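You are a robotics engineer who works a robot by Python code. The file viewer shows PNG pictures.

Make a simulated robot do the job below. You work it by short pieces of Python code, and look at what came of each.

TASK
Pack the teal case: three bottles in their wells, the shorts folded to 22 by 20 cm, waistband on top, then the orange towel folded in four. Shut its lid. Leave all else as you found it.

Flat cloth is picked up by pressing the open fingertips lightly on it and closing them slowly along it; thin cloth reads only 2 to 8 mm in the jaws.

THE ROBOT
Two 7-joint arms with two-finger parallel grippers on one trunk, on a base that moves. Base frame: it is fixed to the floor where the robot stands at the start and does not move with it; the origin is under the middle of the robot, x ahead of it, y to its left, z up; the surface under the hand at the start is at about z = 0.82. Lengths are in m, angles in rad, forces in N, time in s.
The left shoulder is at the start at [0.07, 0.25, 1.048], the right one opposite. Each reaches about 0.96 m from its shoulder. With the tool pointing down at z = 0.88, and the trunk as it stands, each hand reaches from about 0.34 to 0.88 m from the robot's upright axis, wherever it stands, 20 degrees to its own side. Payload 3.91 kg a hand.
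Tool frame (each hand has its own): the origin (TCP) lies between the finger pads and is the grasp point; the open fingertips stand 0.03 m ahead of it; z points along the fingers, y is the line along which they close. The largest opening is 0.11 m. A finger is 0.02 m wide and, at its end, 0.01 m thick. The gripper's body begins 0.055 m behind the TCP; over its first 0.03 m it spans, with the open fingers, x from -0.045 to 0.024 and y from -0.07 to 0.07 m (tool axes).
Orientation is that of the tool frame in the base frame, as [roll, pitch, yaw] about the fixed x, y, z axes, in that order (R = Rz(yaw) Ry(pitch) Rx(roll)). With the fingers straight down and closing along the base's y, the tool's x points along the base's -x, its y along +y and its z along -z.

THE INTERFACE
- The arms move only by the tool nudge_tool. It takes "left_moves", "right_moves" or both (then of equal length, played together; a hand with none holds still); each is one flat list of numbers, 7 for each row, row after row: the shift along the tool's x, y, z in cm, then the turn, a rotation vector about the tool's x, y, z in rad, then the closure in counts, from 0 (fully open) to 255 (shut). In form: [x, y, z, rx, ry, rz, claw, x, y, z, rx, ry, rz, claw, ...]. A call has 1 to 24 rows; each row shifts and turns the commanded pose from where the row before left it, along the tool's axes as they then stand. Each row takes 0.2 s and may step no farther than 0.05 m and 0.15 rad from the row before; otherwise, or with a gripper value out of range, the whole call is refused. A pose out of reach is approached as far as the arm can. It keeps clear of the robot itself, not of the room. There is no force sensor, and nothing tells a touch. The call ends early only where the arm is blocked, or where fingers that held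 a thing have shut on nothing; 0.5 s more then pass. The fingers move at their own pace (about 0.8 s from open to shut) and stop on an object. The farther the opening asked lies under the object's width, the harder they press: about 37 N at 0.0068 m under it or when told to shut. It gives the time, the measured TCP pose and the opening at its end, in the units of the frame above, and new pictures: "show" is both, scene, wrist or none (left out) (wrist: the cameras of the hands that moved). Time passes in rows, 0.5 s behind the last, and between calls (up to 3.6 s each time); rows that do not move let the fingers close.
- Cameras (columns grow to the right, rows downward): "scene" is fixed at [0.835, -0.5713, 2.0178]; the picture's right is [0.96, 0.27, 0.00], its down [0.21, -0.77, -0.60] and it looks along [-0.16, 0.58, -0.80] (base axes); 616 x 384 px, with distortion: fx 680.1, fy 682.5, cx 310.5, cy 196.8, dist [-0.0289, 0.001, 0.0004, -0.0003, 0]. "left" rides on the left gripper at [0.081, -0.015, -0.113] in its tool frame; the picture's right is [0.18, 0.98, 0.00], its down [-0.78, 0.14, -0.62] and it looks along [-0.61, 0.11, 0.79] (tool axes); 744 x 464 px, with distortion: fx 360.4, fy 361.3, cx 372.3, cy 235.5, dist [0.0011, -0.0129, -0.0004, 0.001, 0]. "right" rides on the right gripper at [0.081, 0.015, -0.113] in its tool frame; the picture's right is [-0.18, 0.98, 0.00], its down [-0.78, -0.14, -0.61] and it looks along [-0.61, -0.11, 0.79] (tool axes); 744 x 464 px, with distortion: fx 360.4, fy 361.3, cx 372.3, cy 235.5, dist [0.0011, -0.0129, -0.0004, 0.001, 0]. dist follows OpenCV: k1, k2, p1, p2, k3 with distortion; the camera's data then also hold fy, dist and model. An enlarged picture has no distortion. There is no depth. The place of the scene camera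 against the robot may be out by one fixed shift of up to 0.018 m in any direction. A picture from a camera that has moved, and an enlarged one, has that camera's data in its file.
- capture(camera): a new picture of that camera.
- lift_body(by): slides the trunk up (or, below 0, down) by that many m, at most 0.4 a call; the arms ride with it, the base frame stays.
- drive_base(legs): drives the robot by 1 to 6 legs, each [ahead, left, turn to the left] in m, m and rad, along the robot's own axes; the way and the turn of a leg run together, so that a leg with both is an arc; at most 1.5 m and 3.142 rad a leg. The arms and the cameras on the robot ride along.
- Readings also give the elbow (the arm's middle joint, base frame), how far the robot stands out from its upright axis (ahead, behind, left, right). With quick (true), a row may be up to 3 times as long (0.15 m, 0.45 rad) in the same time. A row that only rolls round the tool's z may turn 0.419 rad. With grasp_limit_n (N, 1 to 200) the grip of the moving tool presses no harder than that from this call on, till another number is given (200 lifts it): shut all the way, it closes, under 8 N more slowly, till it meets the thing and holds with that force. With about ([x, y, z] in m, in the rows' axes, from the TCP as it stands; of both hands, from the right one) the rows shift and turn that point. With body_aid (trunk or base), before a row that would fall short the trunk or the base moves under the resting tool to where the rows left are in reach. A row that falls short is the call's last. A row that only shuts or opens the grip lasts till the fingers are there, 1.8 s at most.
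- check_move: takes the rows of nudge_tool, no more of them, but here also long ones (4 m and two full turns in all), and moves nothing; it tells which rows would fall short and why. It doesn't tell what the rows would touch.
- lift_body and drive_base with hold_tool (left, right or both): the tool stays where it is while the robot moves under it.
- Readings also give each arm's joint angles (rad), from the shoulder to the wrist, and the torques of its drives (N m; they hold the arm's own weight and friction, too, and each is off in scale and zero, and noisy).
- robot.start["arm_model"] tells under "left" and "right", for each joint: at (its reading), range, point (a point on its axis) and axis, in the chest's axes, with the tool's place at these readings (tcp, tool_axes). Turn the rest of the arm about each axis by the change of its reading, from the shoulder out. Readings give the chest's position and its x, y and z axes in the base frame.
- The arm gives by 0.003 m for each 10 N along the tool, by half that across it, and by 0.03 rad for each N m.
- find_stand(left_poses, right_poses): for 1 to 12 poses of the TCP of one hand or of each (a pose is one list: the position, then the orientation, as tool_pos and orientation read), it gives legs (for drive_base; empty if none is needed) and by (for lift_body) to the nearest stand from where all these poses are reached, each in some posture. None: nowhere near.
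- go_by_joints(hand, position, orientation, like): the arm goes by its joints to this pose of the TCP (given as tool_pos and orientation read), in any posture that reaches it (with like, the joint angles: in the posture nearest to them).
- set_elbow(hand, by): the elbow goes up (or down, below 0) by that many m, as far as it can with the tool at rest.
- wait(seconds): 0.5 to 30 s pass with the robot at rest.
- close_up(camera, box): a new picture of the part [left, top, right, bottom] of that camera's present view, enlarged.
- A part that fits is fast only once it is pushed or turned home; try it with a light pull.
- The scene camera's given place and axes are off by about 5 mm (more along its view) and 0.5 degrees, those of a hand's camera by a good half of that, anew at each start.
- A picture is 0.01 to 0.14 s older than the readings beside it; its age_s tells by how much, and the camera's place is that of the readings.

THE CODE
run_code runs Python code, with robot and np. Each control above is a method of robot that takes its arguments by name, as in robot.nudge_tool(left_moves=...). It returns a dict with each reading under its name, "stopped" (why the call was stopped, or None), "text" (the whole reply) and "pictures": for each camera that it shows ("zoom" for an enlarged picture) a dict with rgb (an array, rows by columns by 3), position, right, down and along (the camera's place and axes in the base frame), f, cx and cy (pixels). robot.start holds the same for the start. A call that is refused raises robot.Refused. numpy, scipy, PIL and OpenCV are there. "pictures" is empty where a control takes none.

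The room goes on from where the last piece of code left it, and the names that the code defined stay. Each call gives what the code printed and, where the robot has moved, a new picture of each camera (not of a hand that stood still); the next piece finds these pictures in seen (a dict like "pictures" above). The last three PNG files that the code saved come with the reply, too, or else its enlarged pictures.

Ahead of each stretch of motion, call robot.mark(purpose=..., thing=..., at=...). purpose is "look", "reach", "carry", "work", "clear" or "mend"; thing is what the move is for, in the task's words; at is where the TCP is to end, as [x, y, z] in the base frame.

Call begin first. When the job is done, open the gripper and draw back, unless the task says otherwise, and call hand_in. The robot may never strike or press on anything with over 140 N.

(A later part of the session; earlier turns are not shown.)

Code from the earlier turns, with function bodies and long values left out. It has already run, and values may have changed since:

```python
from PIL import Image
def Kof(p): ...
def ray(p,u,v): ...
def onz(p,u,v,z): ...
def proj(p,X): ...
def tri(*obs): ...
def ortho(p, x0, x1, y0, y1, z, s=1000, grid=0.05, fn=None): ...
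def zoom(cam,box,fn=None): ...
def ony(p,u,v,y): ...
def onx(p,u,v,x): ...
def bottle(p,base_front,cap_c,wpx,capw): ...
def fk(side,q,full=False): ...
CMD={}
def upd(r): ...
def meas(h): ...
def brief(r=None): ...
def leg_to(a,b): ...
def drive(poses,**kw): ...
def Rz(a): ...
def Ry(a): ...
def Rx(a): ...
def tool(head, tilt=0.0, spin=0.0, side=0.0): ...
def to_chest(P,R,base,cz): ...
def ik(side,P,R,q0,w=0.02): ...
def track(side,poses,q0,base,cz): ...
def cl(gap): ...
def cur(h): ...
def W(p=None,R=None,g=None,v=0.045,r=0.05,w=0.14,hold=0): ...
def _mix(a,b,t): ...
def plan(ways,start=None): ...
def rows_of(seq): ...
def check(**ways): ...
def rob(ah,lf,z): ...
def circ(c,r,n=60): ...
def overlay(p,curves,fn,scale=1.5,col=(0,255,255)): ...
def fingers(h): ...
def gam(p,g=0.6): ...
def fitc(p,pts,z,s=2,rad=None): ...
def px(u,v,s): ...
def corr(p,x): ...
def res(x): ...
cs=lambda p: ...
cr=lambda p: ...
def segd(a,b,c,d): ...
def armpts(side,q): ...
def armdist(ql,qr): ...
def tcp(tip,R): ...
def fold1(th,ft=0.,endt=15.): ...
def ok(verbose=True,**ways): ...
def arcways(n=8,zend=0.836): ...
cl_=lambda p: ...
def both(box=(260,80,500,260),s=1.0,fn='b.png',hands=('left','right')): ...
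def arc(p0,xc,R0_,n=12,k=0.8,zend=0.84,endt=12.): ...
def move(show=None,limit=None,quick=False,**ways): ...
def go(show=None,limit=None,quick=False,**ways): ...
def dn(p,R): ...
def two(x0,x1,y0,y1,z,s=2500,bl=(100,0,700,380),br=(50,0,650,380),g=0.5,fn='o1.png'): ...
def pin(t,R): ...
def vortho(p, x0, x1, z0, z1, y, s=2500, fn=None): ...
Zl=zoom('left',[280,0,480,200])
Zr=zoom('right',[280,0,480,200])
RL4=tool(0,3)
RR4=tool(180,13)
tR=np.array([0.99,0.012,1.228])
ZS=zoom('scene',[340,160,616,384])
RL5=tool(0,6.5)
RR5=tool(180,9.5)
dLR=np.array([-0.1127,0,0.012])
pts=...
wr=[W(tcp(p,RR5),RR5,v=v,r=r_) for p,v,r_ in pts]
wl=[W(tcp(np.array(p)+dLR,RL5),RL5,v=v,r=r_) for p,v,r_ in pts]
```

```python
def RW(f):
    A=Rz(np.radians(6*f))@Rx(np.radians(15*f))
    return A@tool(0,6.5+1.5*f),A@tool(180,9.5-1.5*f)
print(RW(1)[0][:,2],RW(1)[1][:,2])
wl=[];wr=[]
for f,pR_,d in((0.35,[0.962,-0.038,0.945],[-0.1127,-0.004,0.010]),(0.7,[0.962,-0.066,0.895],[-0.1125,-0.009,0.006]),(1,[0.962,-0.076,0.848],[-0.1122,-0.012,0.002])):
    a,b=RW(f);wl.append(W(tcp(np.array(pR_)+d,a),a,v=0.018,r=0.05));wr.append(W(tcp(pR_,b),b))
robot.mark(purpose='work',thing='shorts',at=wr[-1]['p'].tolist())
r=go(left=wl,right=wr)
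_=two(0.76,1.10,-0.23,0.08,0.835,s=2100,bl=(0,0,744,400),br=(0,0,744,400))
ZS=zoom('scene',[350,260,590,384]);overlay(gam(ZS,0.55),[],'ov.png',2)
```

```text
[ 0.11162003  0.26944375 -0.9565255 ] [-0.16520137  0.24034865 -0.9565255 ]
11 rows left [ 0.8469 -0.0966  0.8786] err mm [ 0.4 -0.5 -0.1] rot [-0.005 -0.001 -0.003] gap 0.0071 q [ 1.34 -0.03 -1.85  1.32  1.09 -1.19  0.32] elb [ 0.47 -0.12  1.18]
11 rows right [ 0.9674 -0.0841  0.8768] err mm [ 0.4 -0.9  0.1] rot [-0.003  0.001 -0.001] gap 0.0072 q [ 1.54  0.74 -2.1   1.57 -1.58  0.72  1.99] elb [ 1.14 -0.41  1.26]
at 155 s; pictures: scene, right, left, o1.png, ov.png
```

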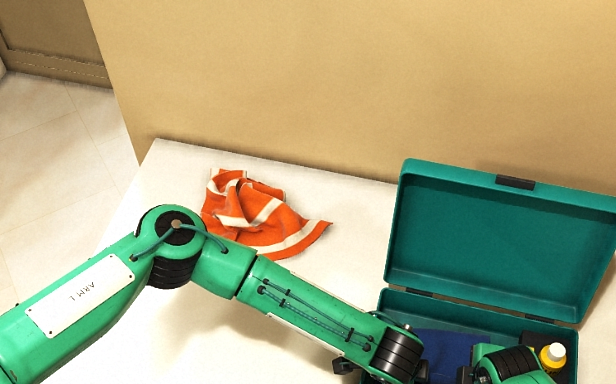

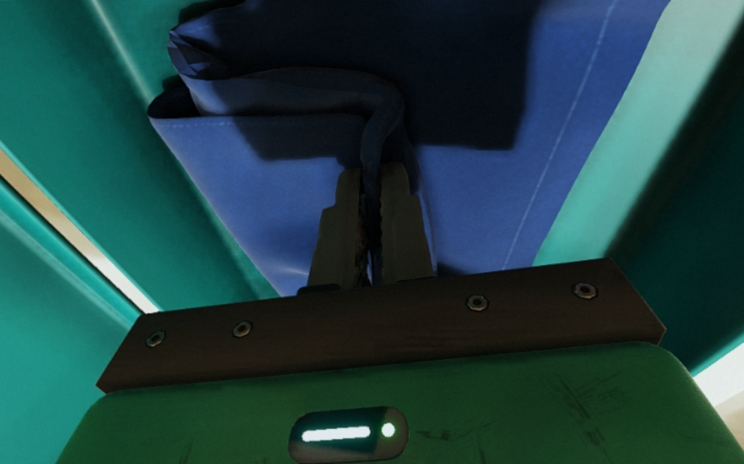

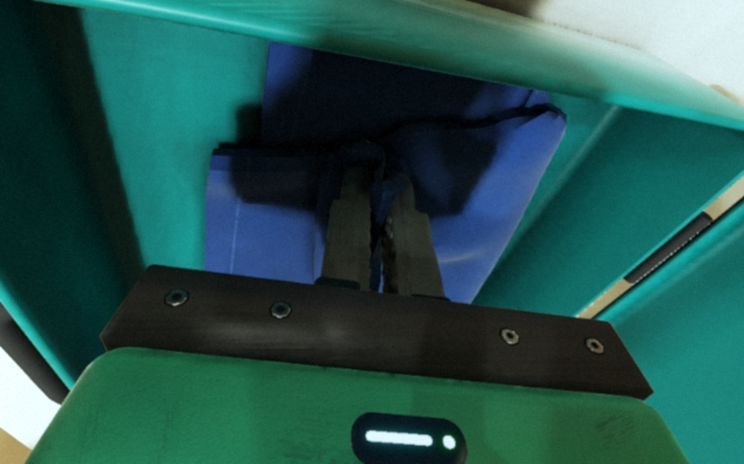

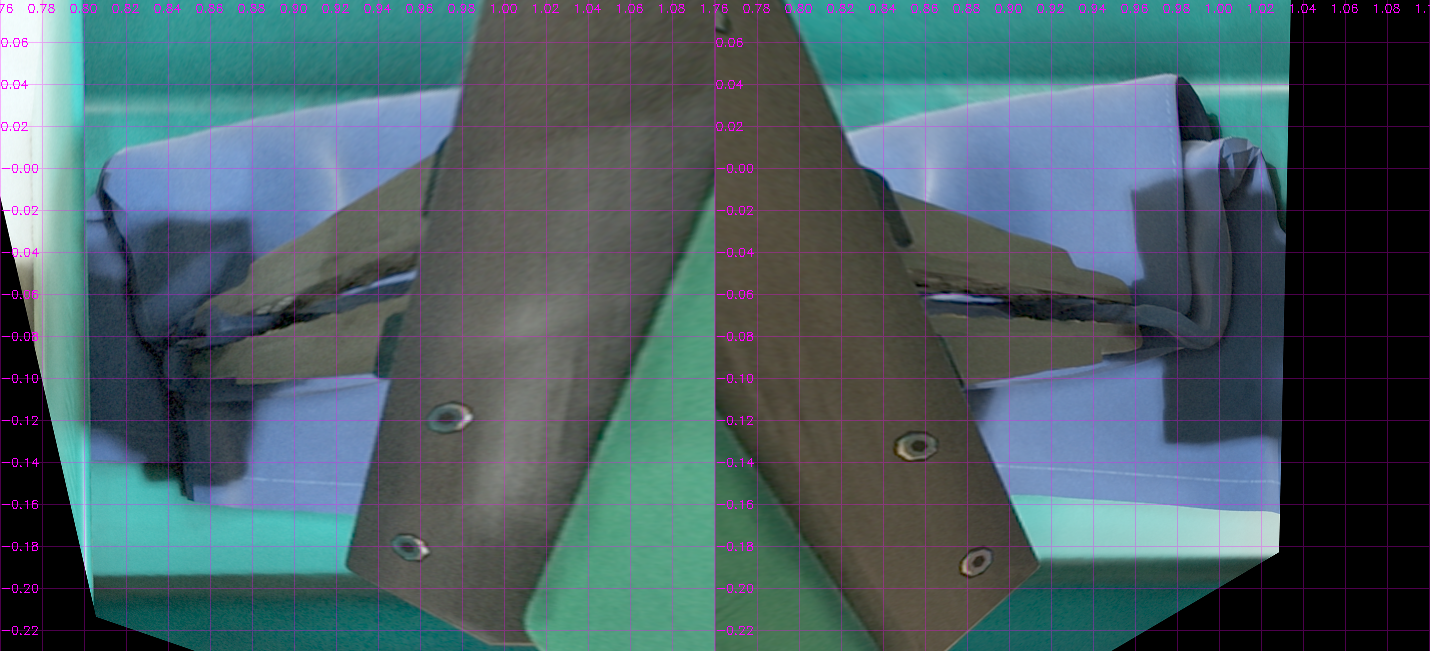

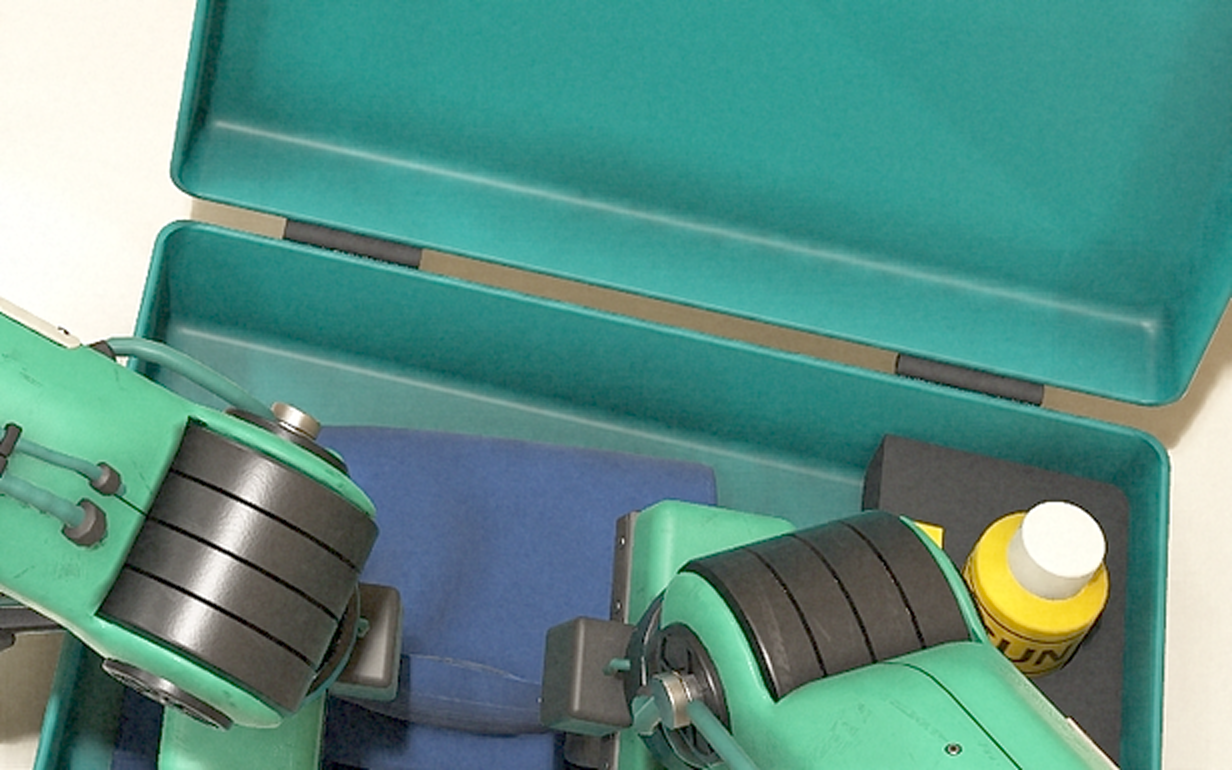

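```python
pR=cr(seen['right']);pL=cl_(seen['left'])
print('fold R',tri((cs(ZS),*px(715,470,2)),(pR,148,116)))
for z_ in(0.84,0.85): print(z_,onz(pR,148,112,z_),onz(pR,170,40,z_),onz(cs(ZS),*px(715,466,2),z_),onz(cs(ZS),*px(340,427,2),z_),onz(pL,566,117,z_))
print('hem',onz(pR,668,2,0.828),onz(pL,212,152,0.829),onz(pL,268,45,0.826))
```

```text
fold R (array([0.98830105, 0.03091197, 0.84766926]), [0.0009648321530795971, 0.0009648321530795536])
0.84 [0.98541062 0.03713437 0.84      ] [1.01767585 0.00631591 0.84      ] [0.98983257 0.03743643 0.84      ] [0.85501789 0.01831423 0.84      ] [ 0.80842058 -0.00206882  0.84      ]
0.85 [0.99147563 0.02582287 0.85      ] [ 1.021257   -0.00262311  0.85      ] [0.98840578 0.03216383 0.85      ] [0.85474417 0.01320518 0.85      ] [ 0.8043993  -0.01320077  0.85      ]
hem [ 1.02496867 -0.16666059  0.828     ] [ 0.85501822 -0.15876046  0.829     ] [ 0.8079059 -0.138789   0.826    ]
at 155 s; pictures: none, as the robot has not moved
```

```python
pl,Rl=CMD['left'];pr,Rr=CMD['right']
robot.mark(purpose='clear',thing='shorts',at=[1.0,-0.12,1.0])
wl=[W(pl+[0,-0.012,0.003],Rl,g=0.026,v=0.005,r=0.004),W(pl+[0,-0.046,0.001],Rl,v=0.014,r=0.01),W(pl+[-0.01,-0.04,0.05],Rl,v=0.03,r=0.03),W([0.80,-0.09,1.02],tool(0,5),v=0.035)]
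wr=[W(pr+[0,-0.012,0.003],Rr,g=0.026),W(pr+[0,-0.046,0.001],Rr),W(pr+[0.005,-0.04,0.05],Rr),W([1.01,-0.10,1.02],tool(186,0))]
r=go(left=wl,right=wr)
Zl,Zr=two(0.76,1.10,-0.23,0.08,0.835,s=2100,bl=(100,0,600,310),br=(130,0,630,310))
Image.fromarray(np.hstack([gam(Zl,0.55)['rgb'],gam(Zr,0.55)['rgb']])).save('b.png')
```

```text
11 rows left [ 0.7989 -0.09    1.0189] err mm [-1.1  0.  -1.1] rot [-0.001  0.001 -0.001] gap 0.0242 q [ 1.49  0.14 -1.64  1.47  1.49 -1.4   0.06] elb [ 0.41 -0.09  1.24]
11 rows right [ 1.0084 -0.0989  1.0204] err mm [-1.6  1.1  0.4] rot [-0.001  0.002  0.001] gap 0.0242 q [ 1.82  0.75 -2.12  1.6  -1.39  1.19  1.93] elb [ 1.15 -0.42  1.34]
at 159 s; pictures: scene, right, left, o1.png, b.png
```

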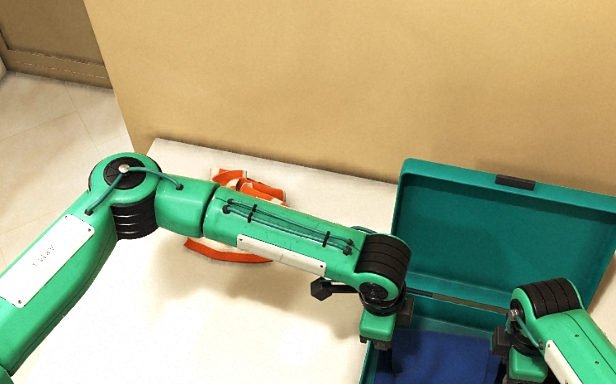

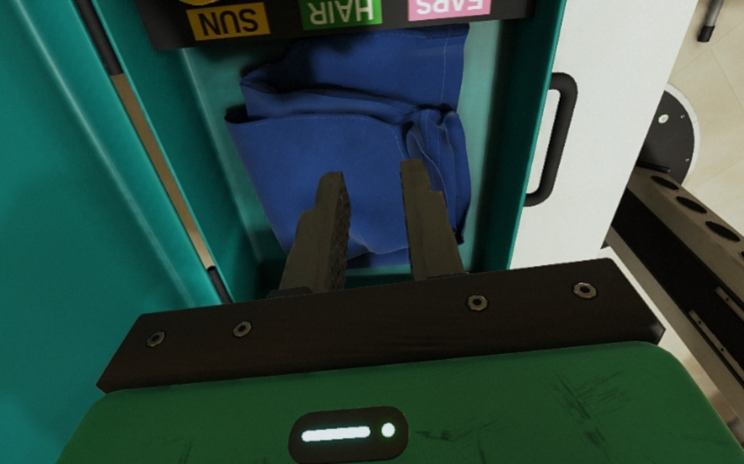

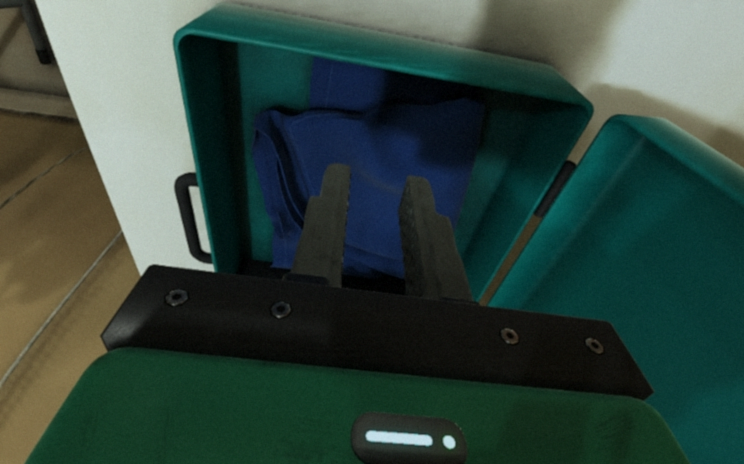

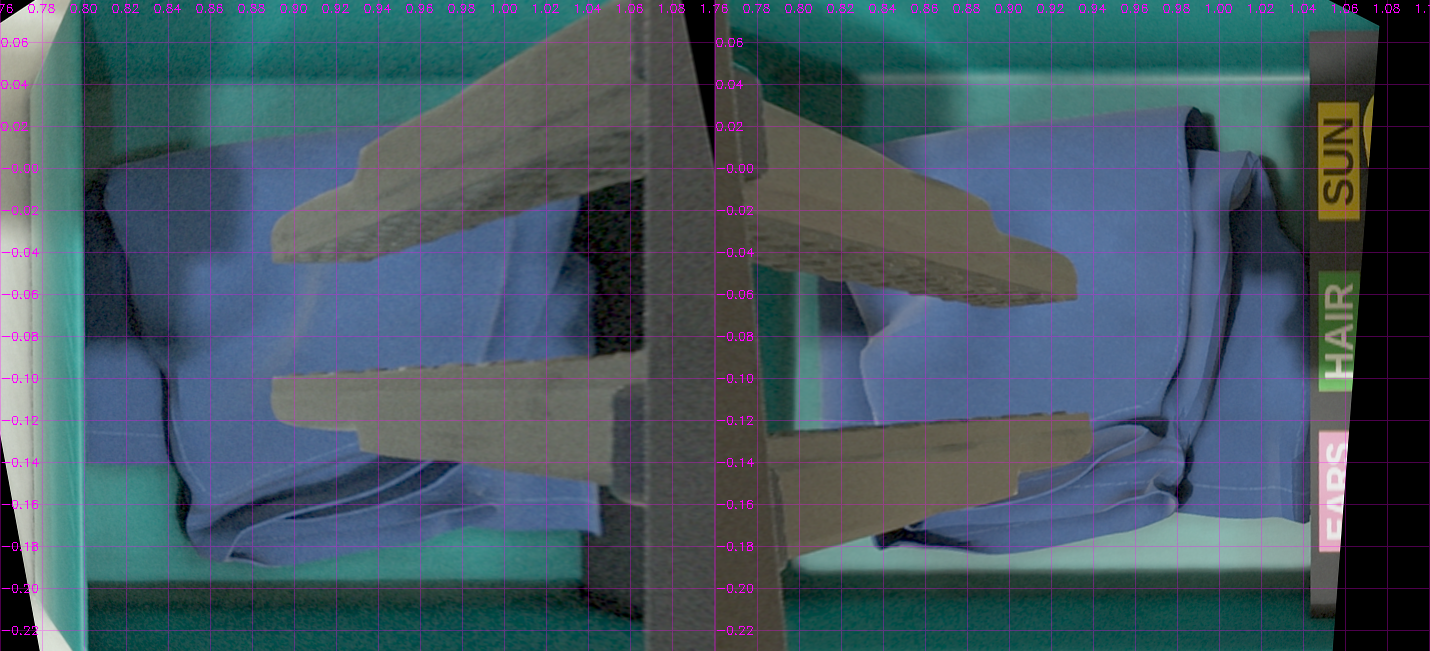

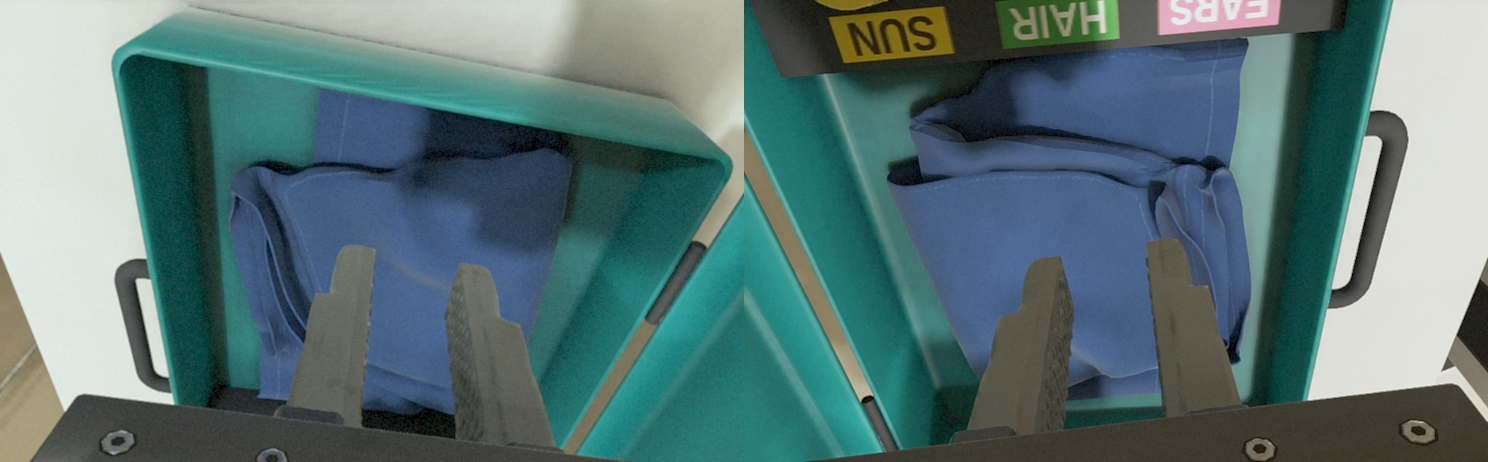

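```python
Zr2=zoom('right',[340,10,520,270]);Zl2=zoom('left',[220,60,400,290])
overlay(gam(Zr2,0.45),[],'ov.png',2);overlay(gam(Zl2,0.45),[],'ov2.png',2)
ZS=zoom('scene',[350,290,560,384]);overlay(gam(ZS,0.5),[],'ov3.png',2)
```

```text
at 159 s; pictures: ov.png, ov2.png, ov3.png
```

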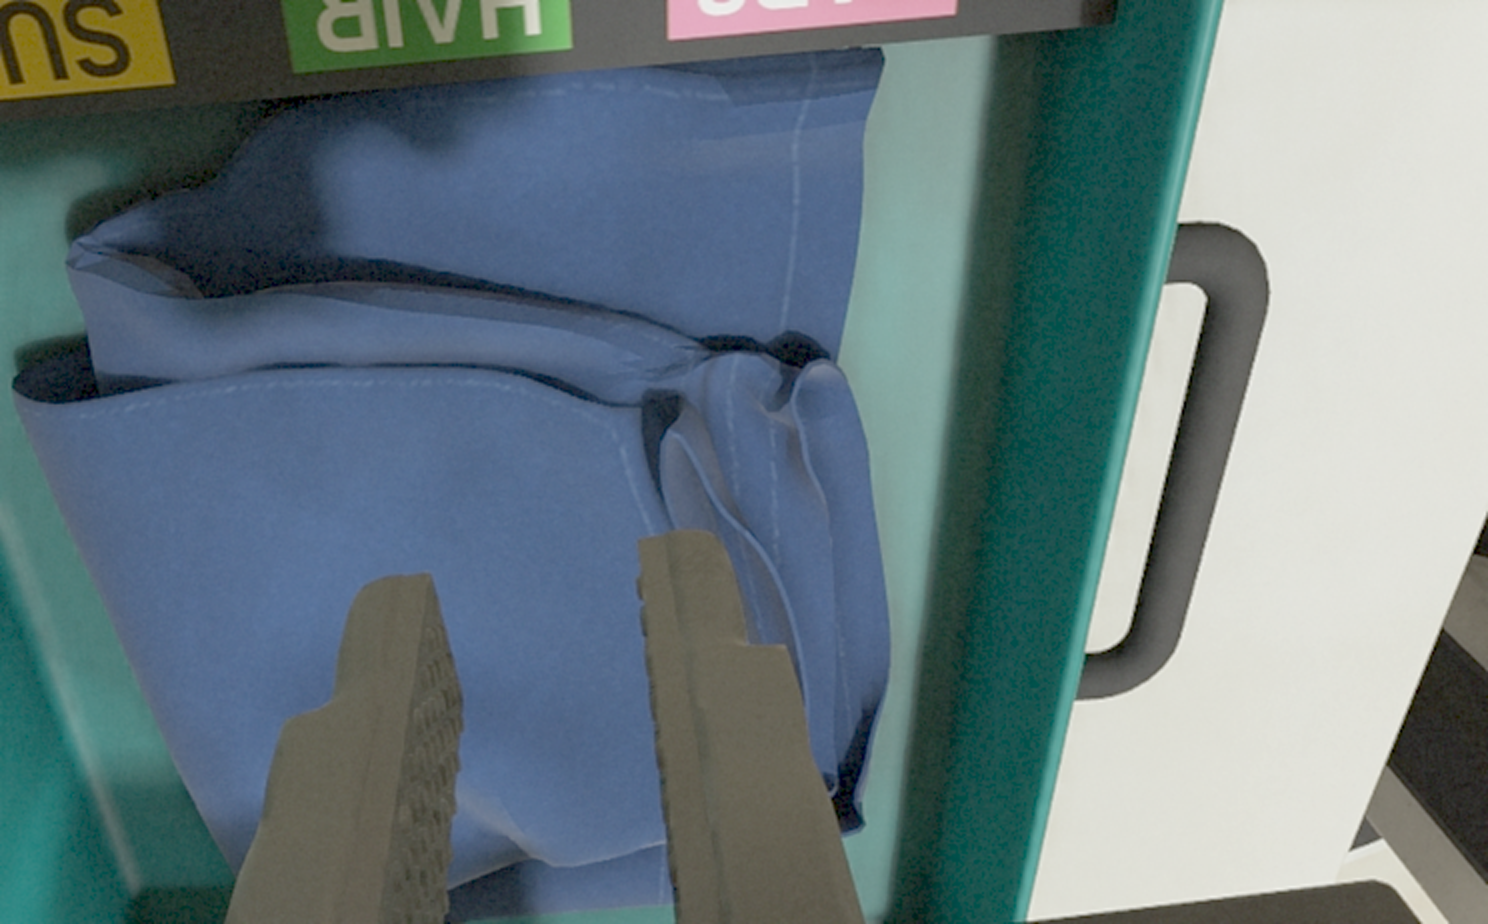

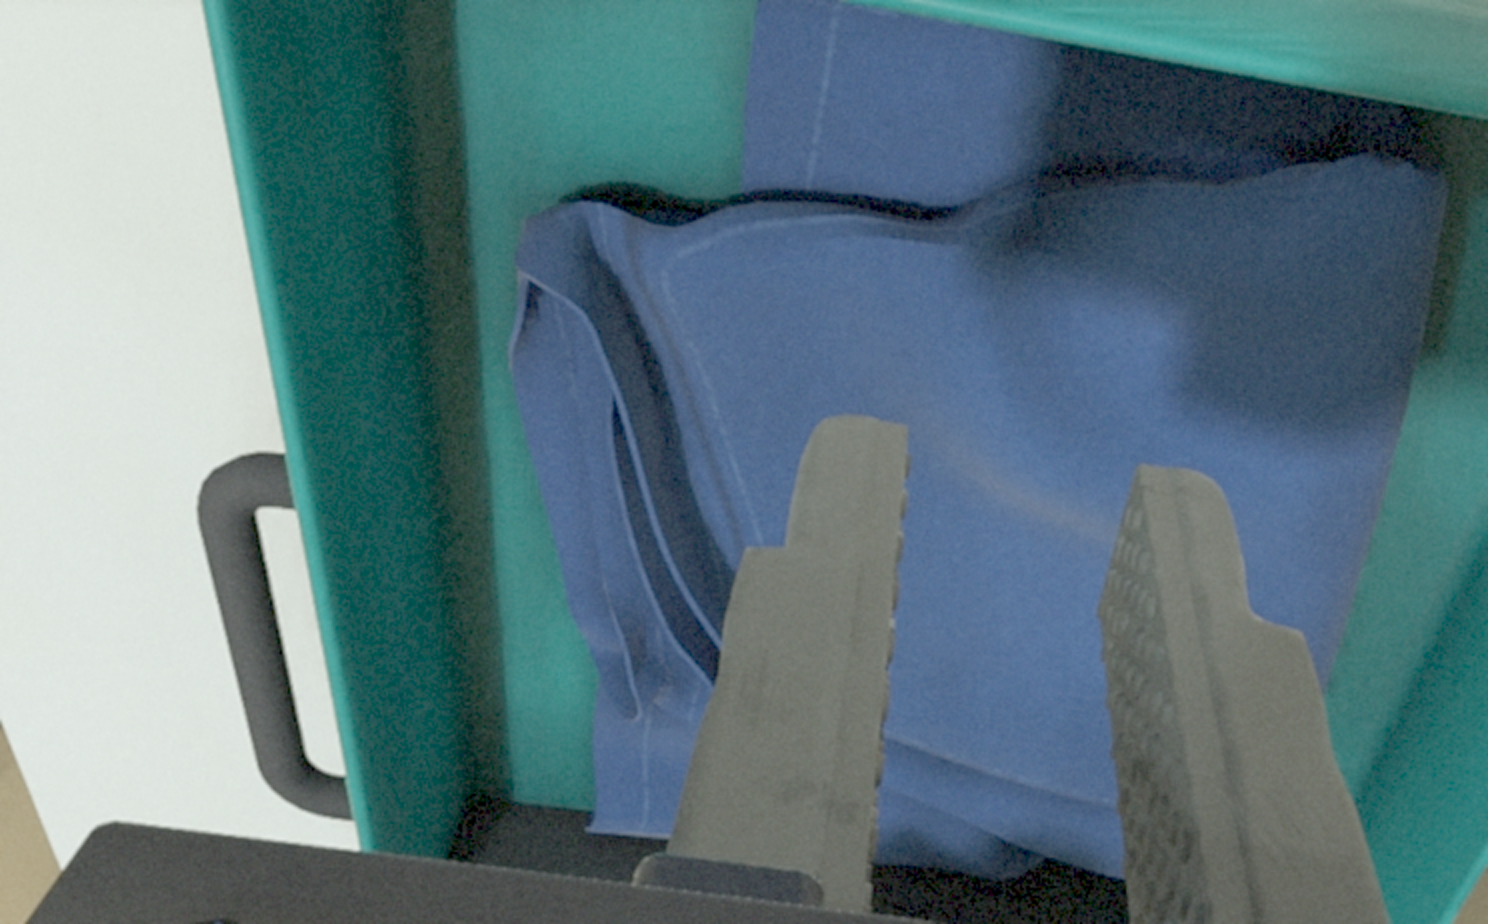

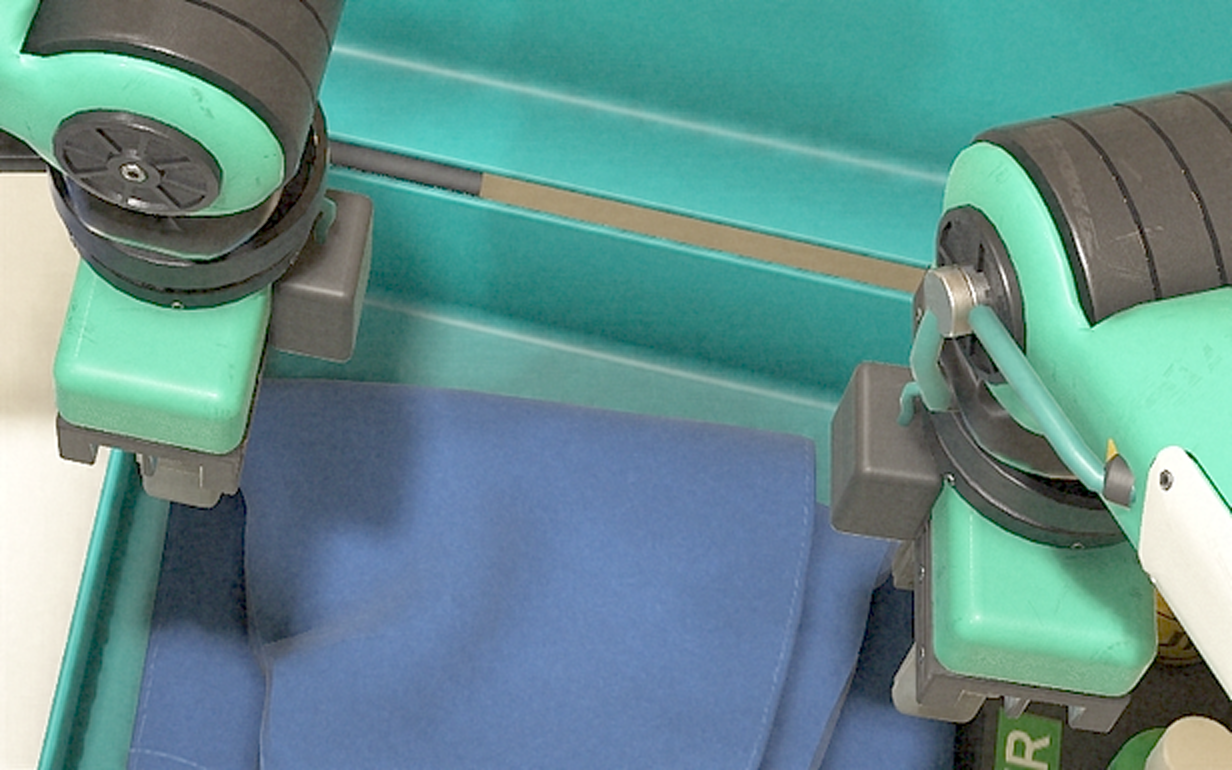

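```python
Rk=tool(180,8)
t=np.array([1.026,-0.107,0.8245])
robot.mark(purpose='mend',thing='shorts',at=tcp(t+[-0.03,0,0],Rk).tolist())
r=go(right=[W(tcp(t+[-0.004,0,0.05],Rk),Rk,g=0.07,v=0.03,r=0.02),W(tcp(t+[0,0,0.012],Rk),Rk,v=0.018,r=0.004),W(tcp(t,Rk),Rk,v=0.006)])
z=zoom('right',[150,0,600,280]);overlay(gam(z,0.5),[],'ov.png',1.6)
z=zoom('left',[220,140,450,290]);overlay(gam(z,0.45),[],'ov2.png',1.6)
```

```text
9 rows right [ 1.0288 -0.1067  0.8566] err mm [-1.4  0.3  2.4] rot [0.002 0.    0.002] gap 0.0694 q [ 1.51  0.73 -2.11  1.38 -1.34  0.94  1.83] elb [ 1.14 -0.41  1.25]
at 161 s; pictures: scene, right, ov.png, ov2.png
```

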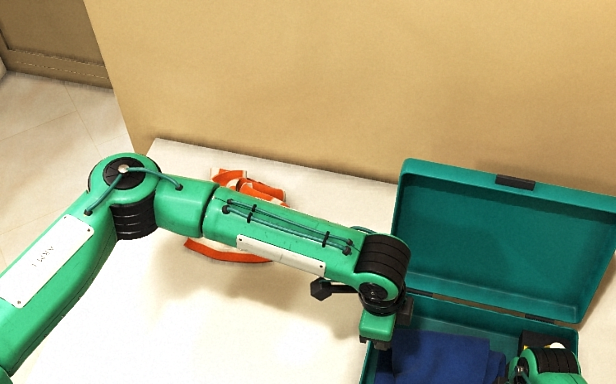

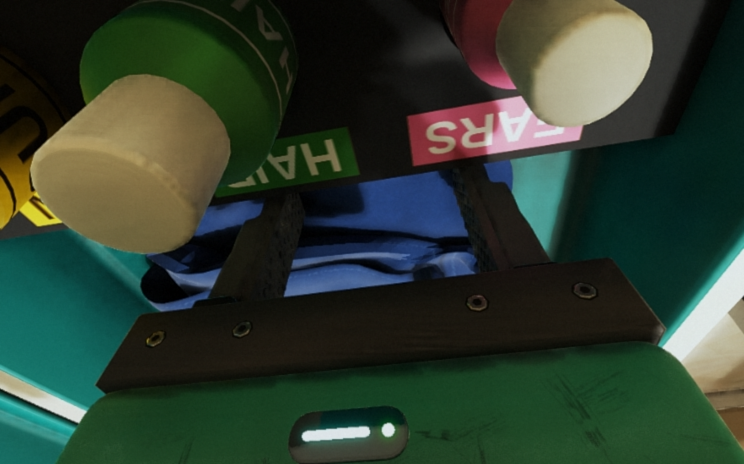

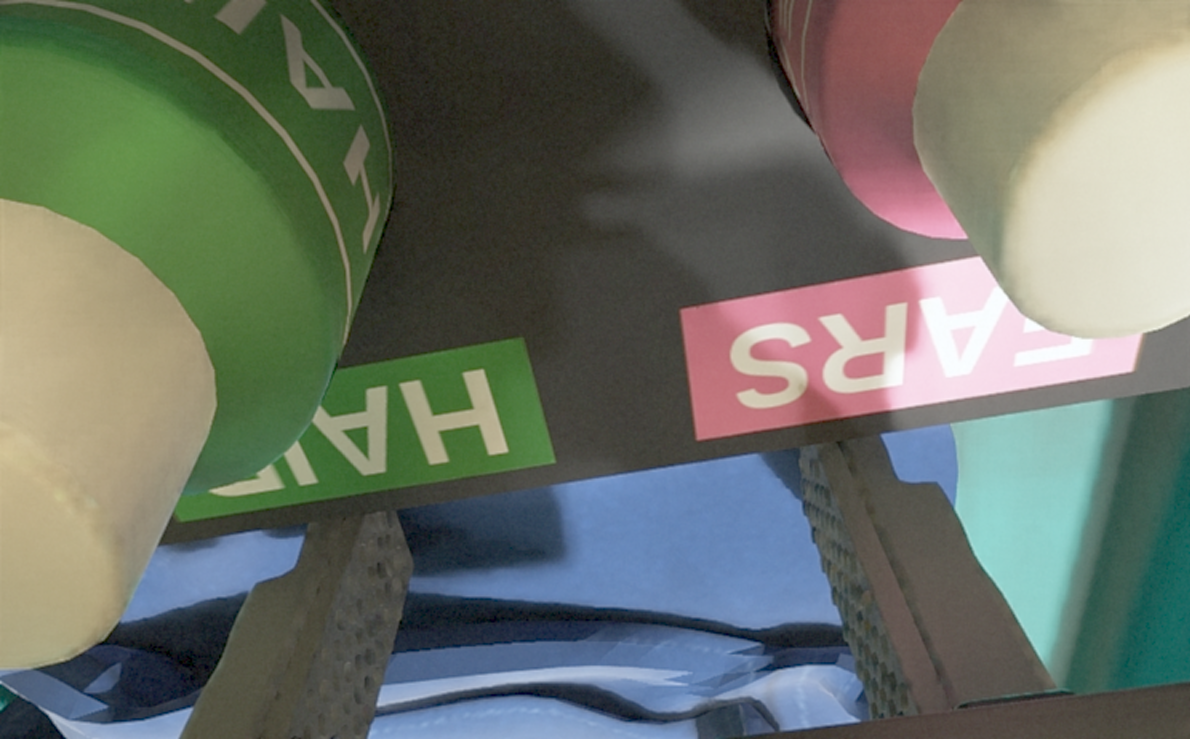

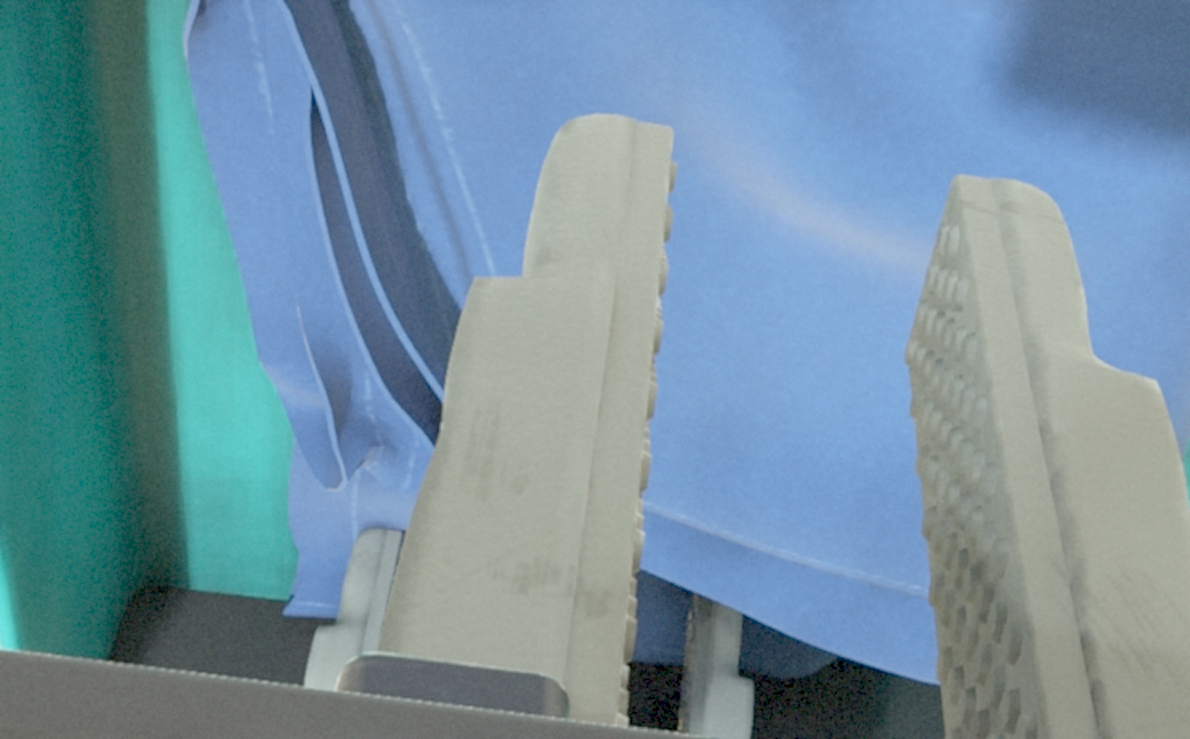

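```python
r=go(right=[W(tcp(t+[-0.028,0,0.0007],Rk),Rk,v=0.006)])
Zl,Zr=two(0.76,1.10,-0.23,0.08,0.83,s=2100,bl=(100,0,600,310),br=(0,0,744,400))
ZS=zoom('scene',[350,290,560,384]);overlay(gam(ZS,0.5),[],'ov3.png',2)
Image.fromarray(np.hstack([gam(Zl,0.55)['rgb'],gam(Zr,0.55)['rgb']])).save('b.png')
```

```text
6 rows right [ 1.0026 -0.1065  0.8573] err mm [0.4 0.5 2.4] rot [ 0.    -0.007  0.002] gap 0.0694 q [ 1.52  0.7  -2.12  1.43 -1.38  0.93  1.91] elb [ 1.14 -0.4   1.25]
at 163 s; pictures: scene, right, o1.png, ov3.png, b.png
```

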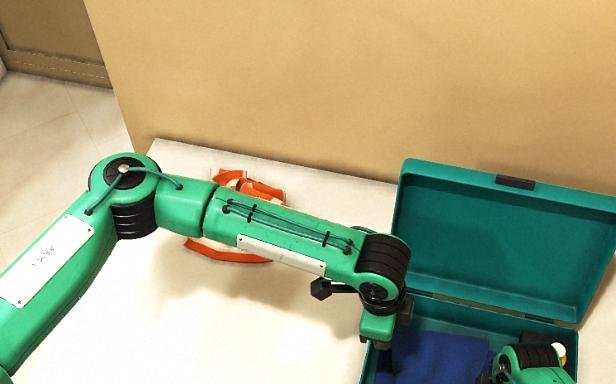

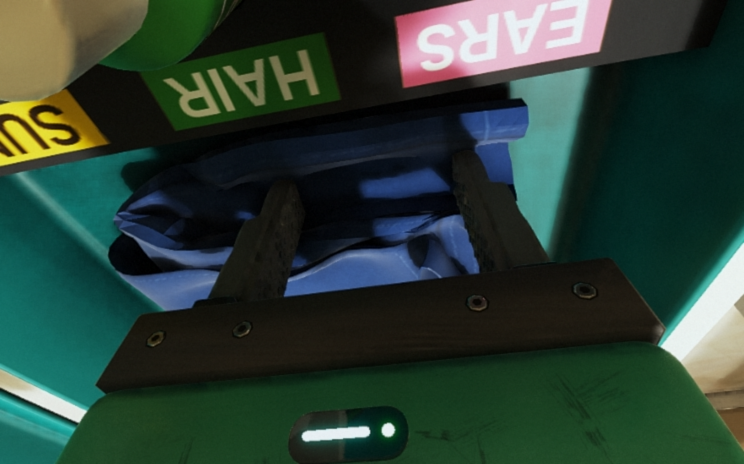

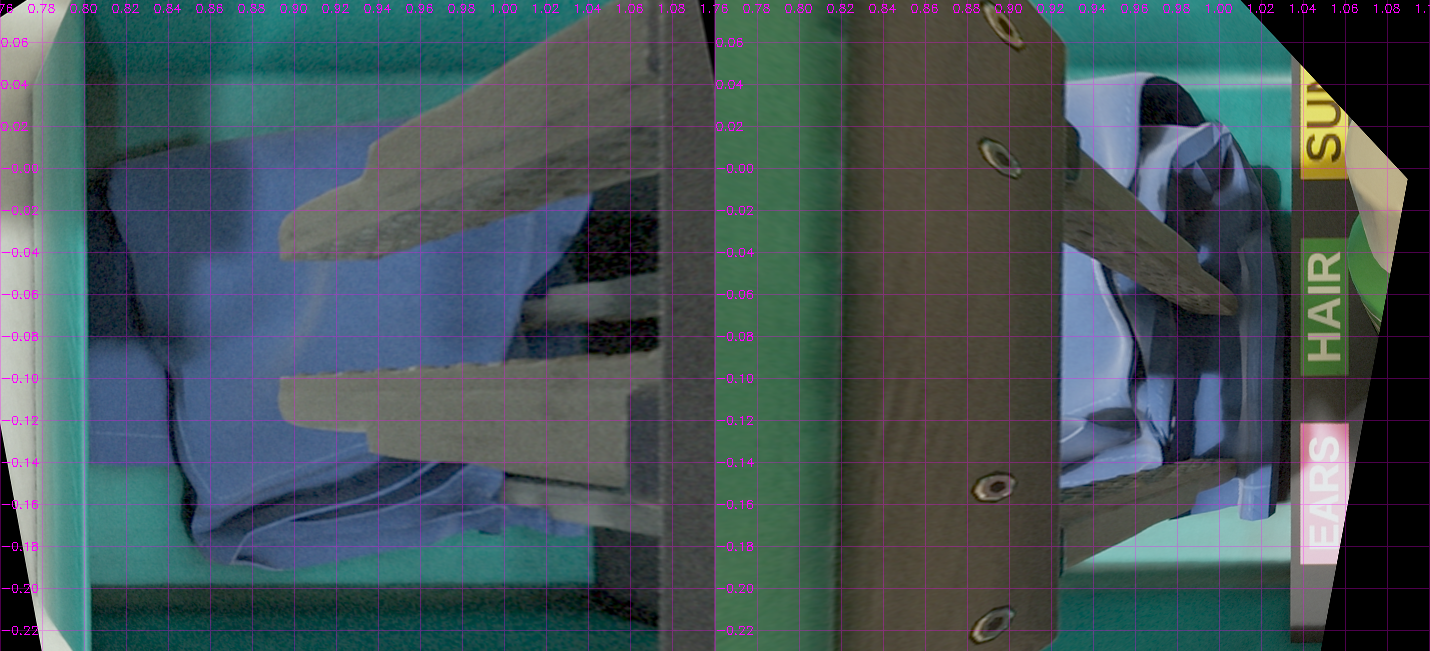

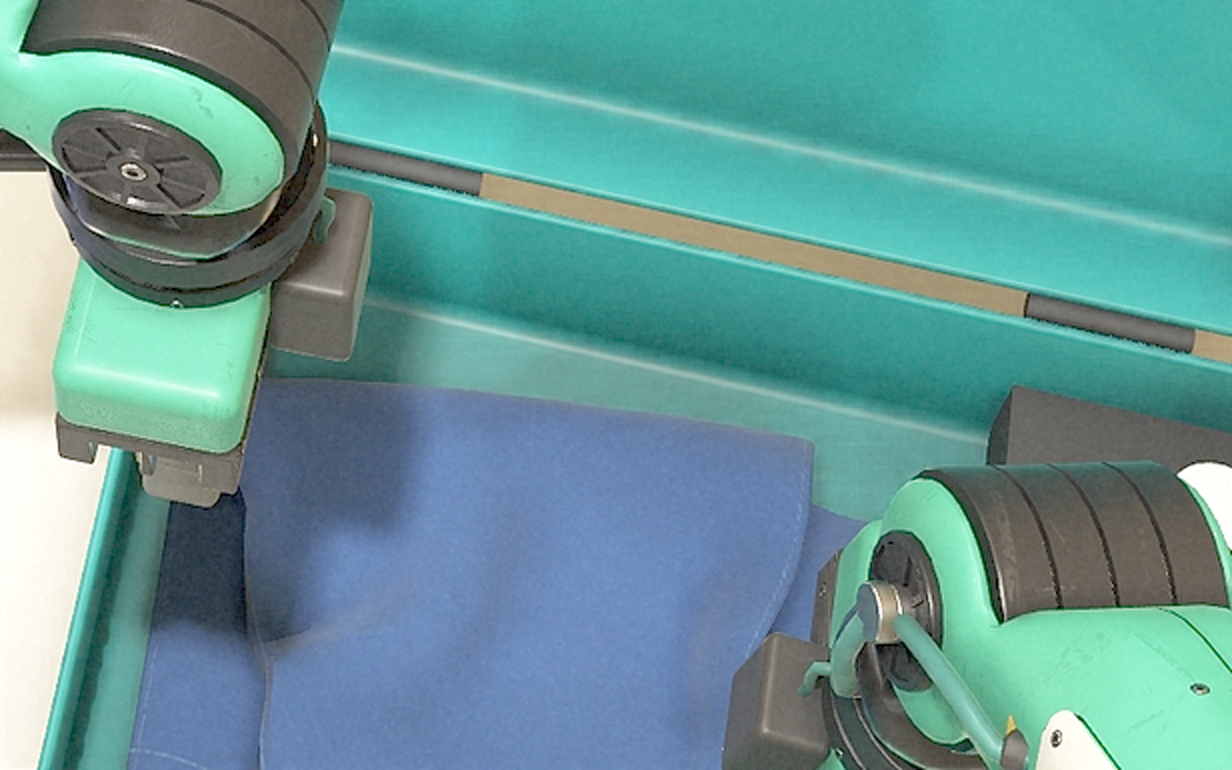

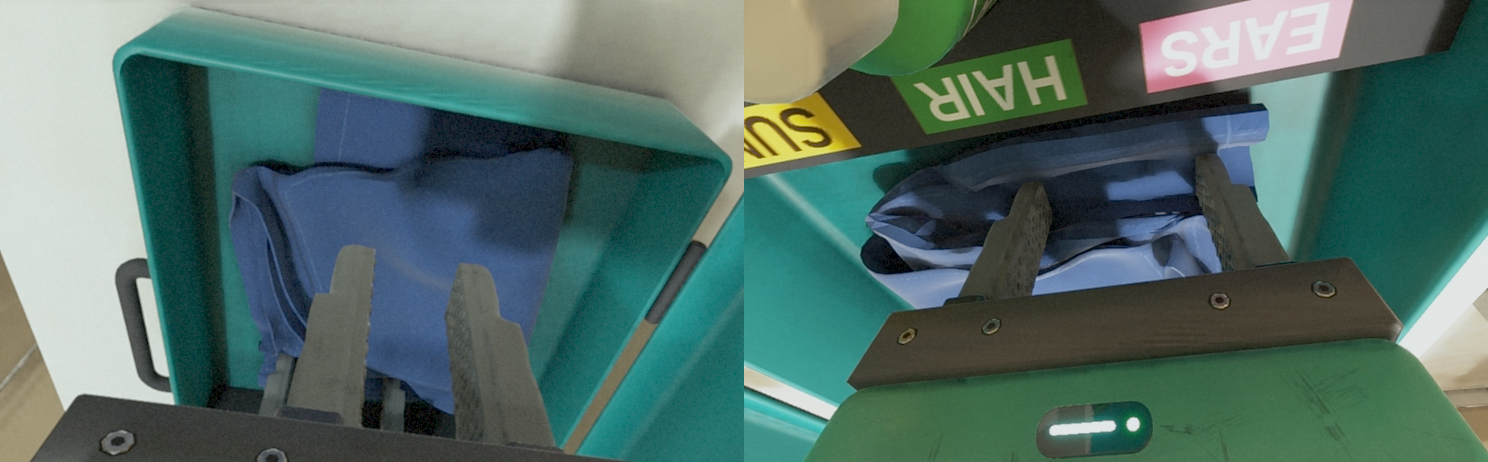

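```python
r=go(right=[W(tcp(t+[-0.037,0,0.001],Rk),Rk,v=0.006,r=0),W(tcp(t+[-0.035,0,0.05],Rk),Rk,v=0.02,r=0.02),W(tcp([0.975,-0.105,0.93],tool(188,4)),tool(188,4),g=0.014,v=0.03)])
Zl,Zr=two(0.76,1.10,-0.23,0.08,0.832,s=2100,bl=(100,0,600,310),br=(130,0,630,310))
Image.fromarray(np.hstack([gam(Zl,0.55)['rgb'],gam(Zr,0.55)['rgb']])).save('b.png')
Zr2=zoom('right',[180,0,580,250]);overlay(gam(Zr2,0.45),[],'ov.png',2)
```

```text
9 rows right [ 0.976  -0.1052  0.9605] err mm [-1.1 -0.5  0.6] rot [-0.004 -0.     0.002] gap 0.0142 q [ 1.72  0.71 -2.12  1.6  -1.39  1.09  1.93] elb [ 1.14 -0.41  1.31]
at 166 s; pictures: scene, right, o1.png, b.png, ov.png
```

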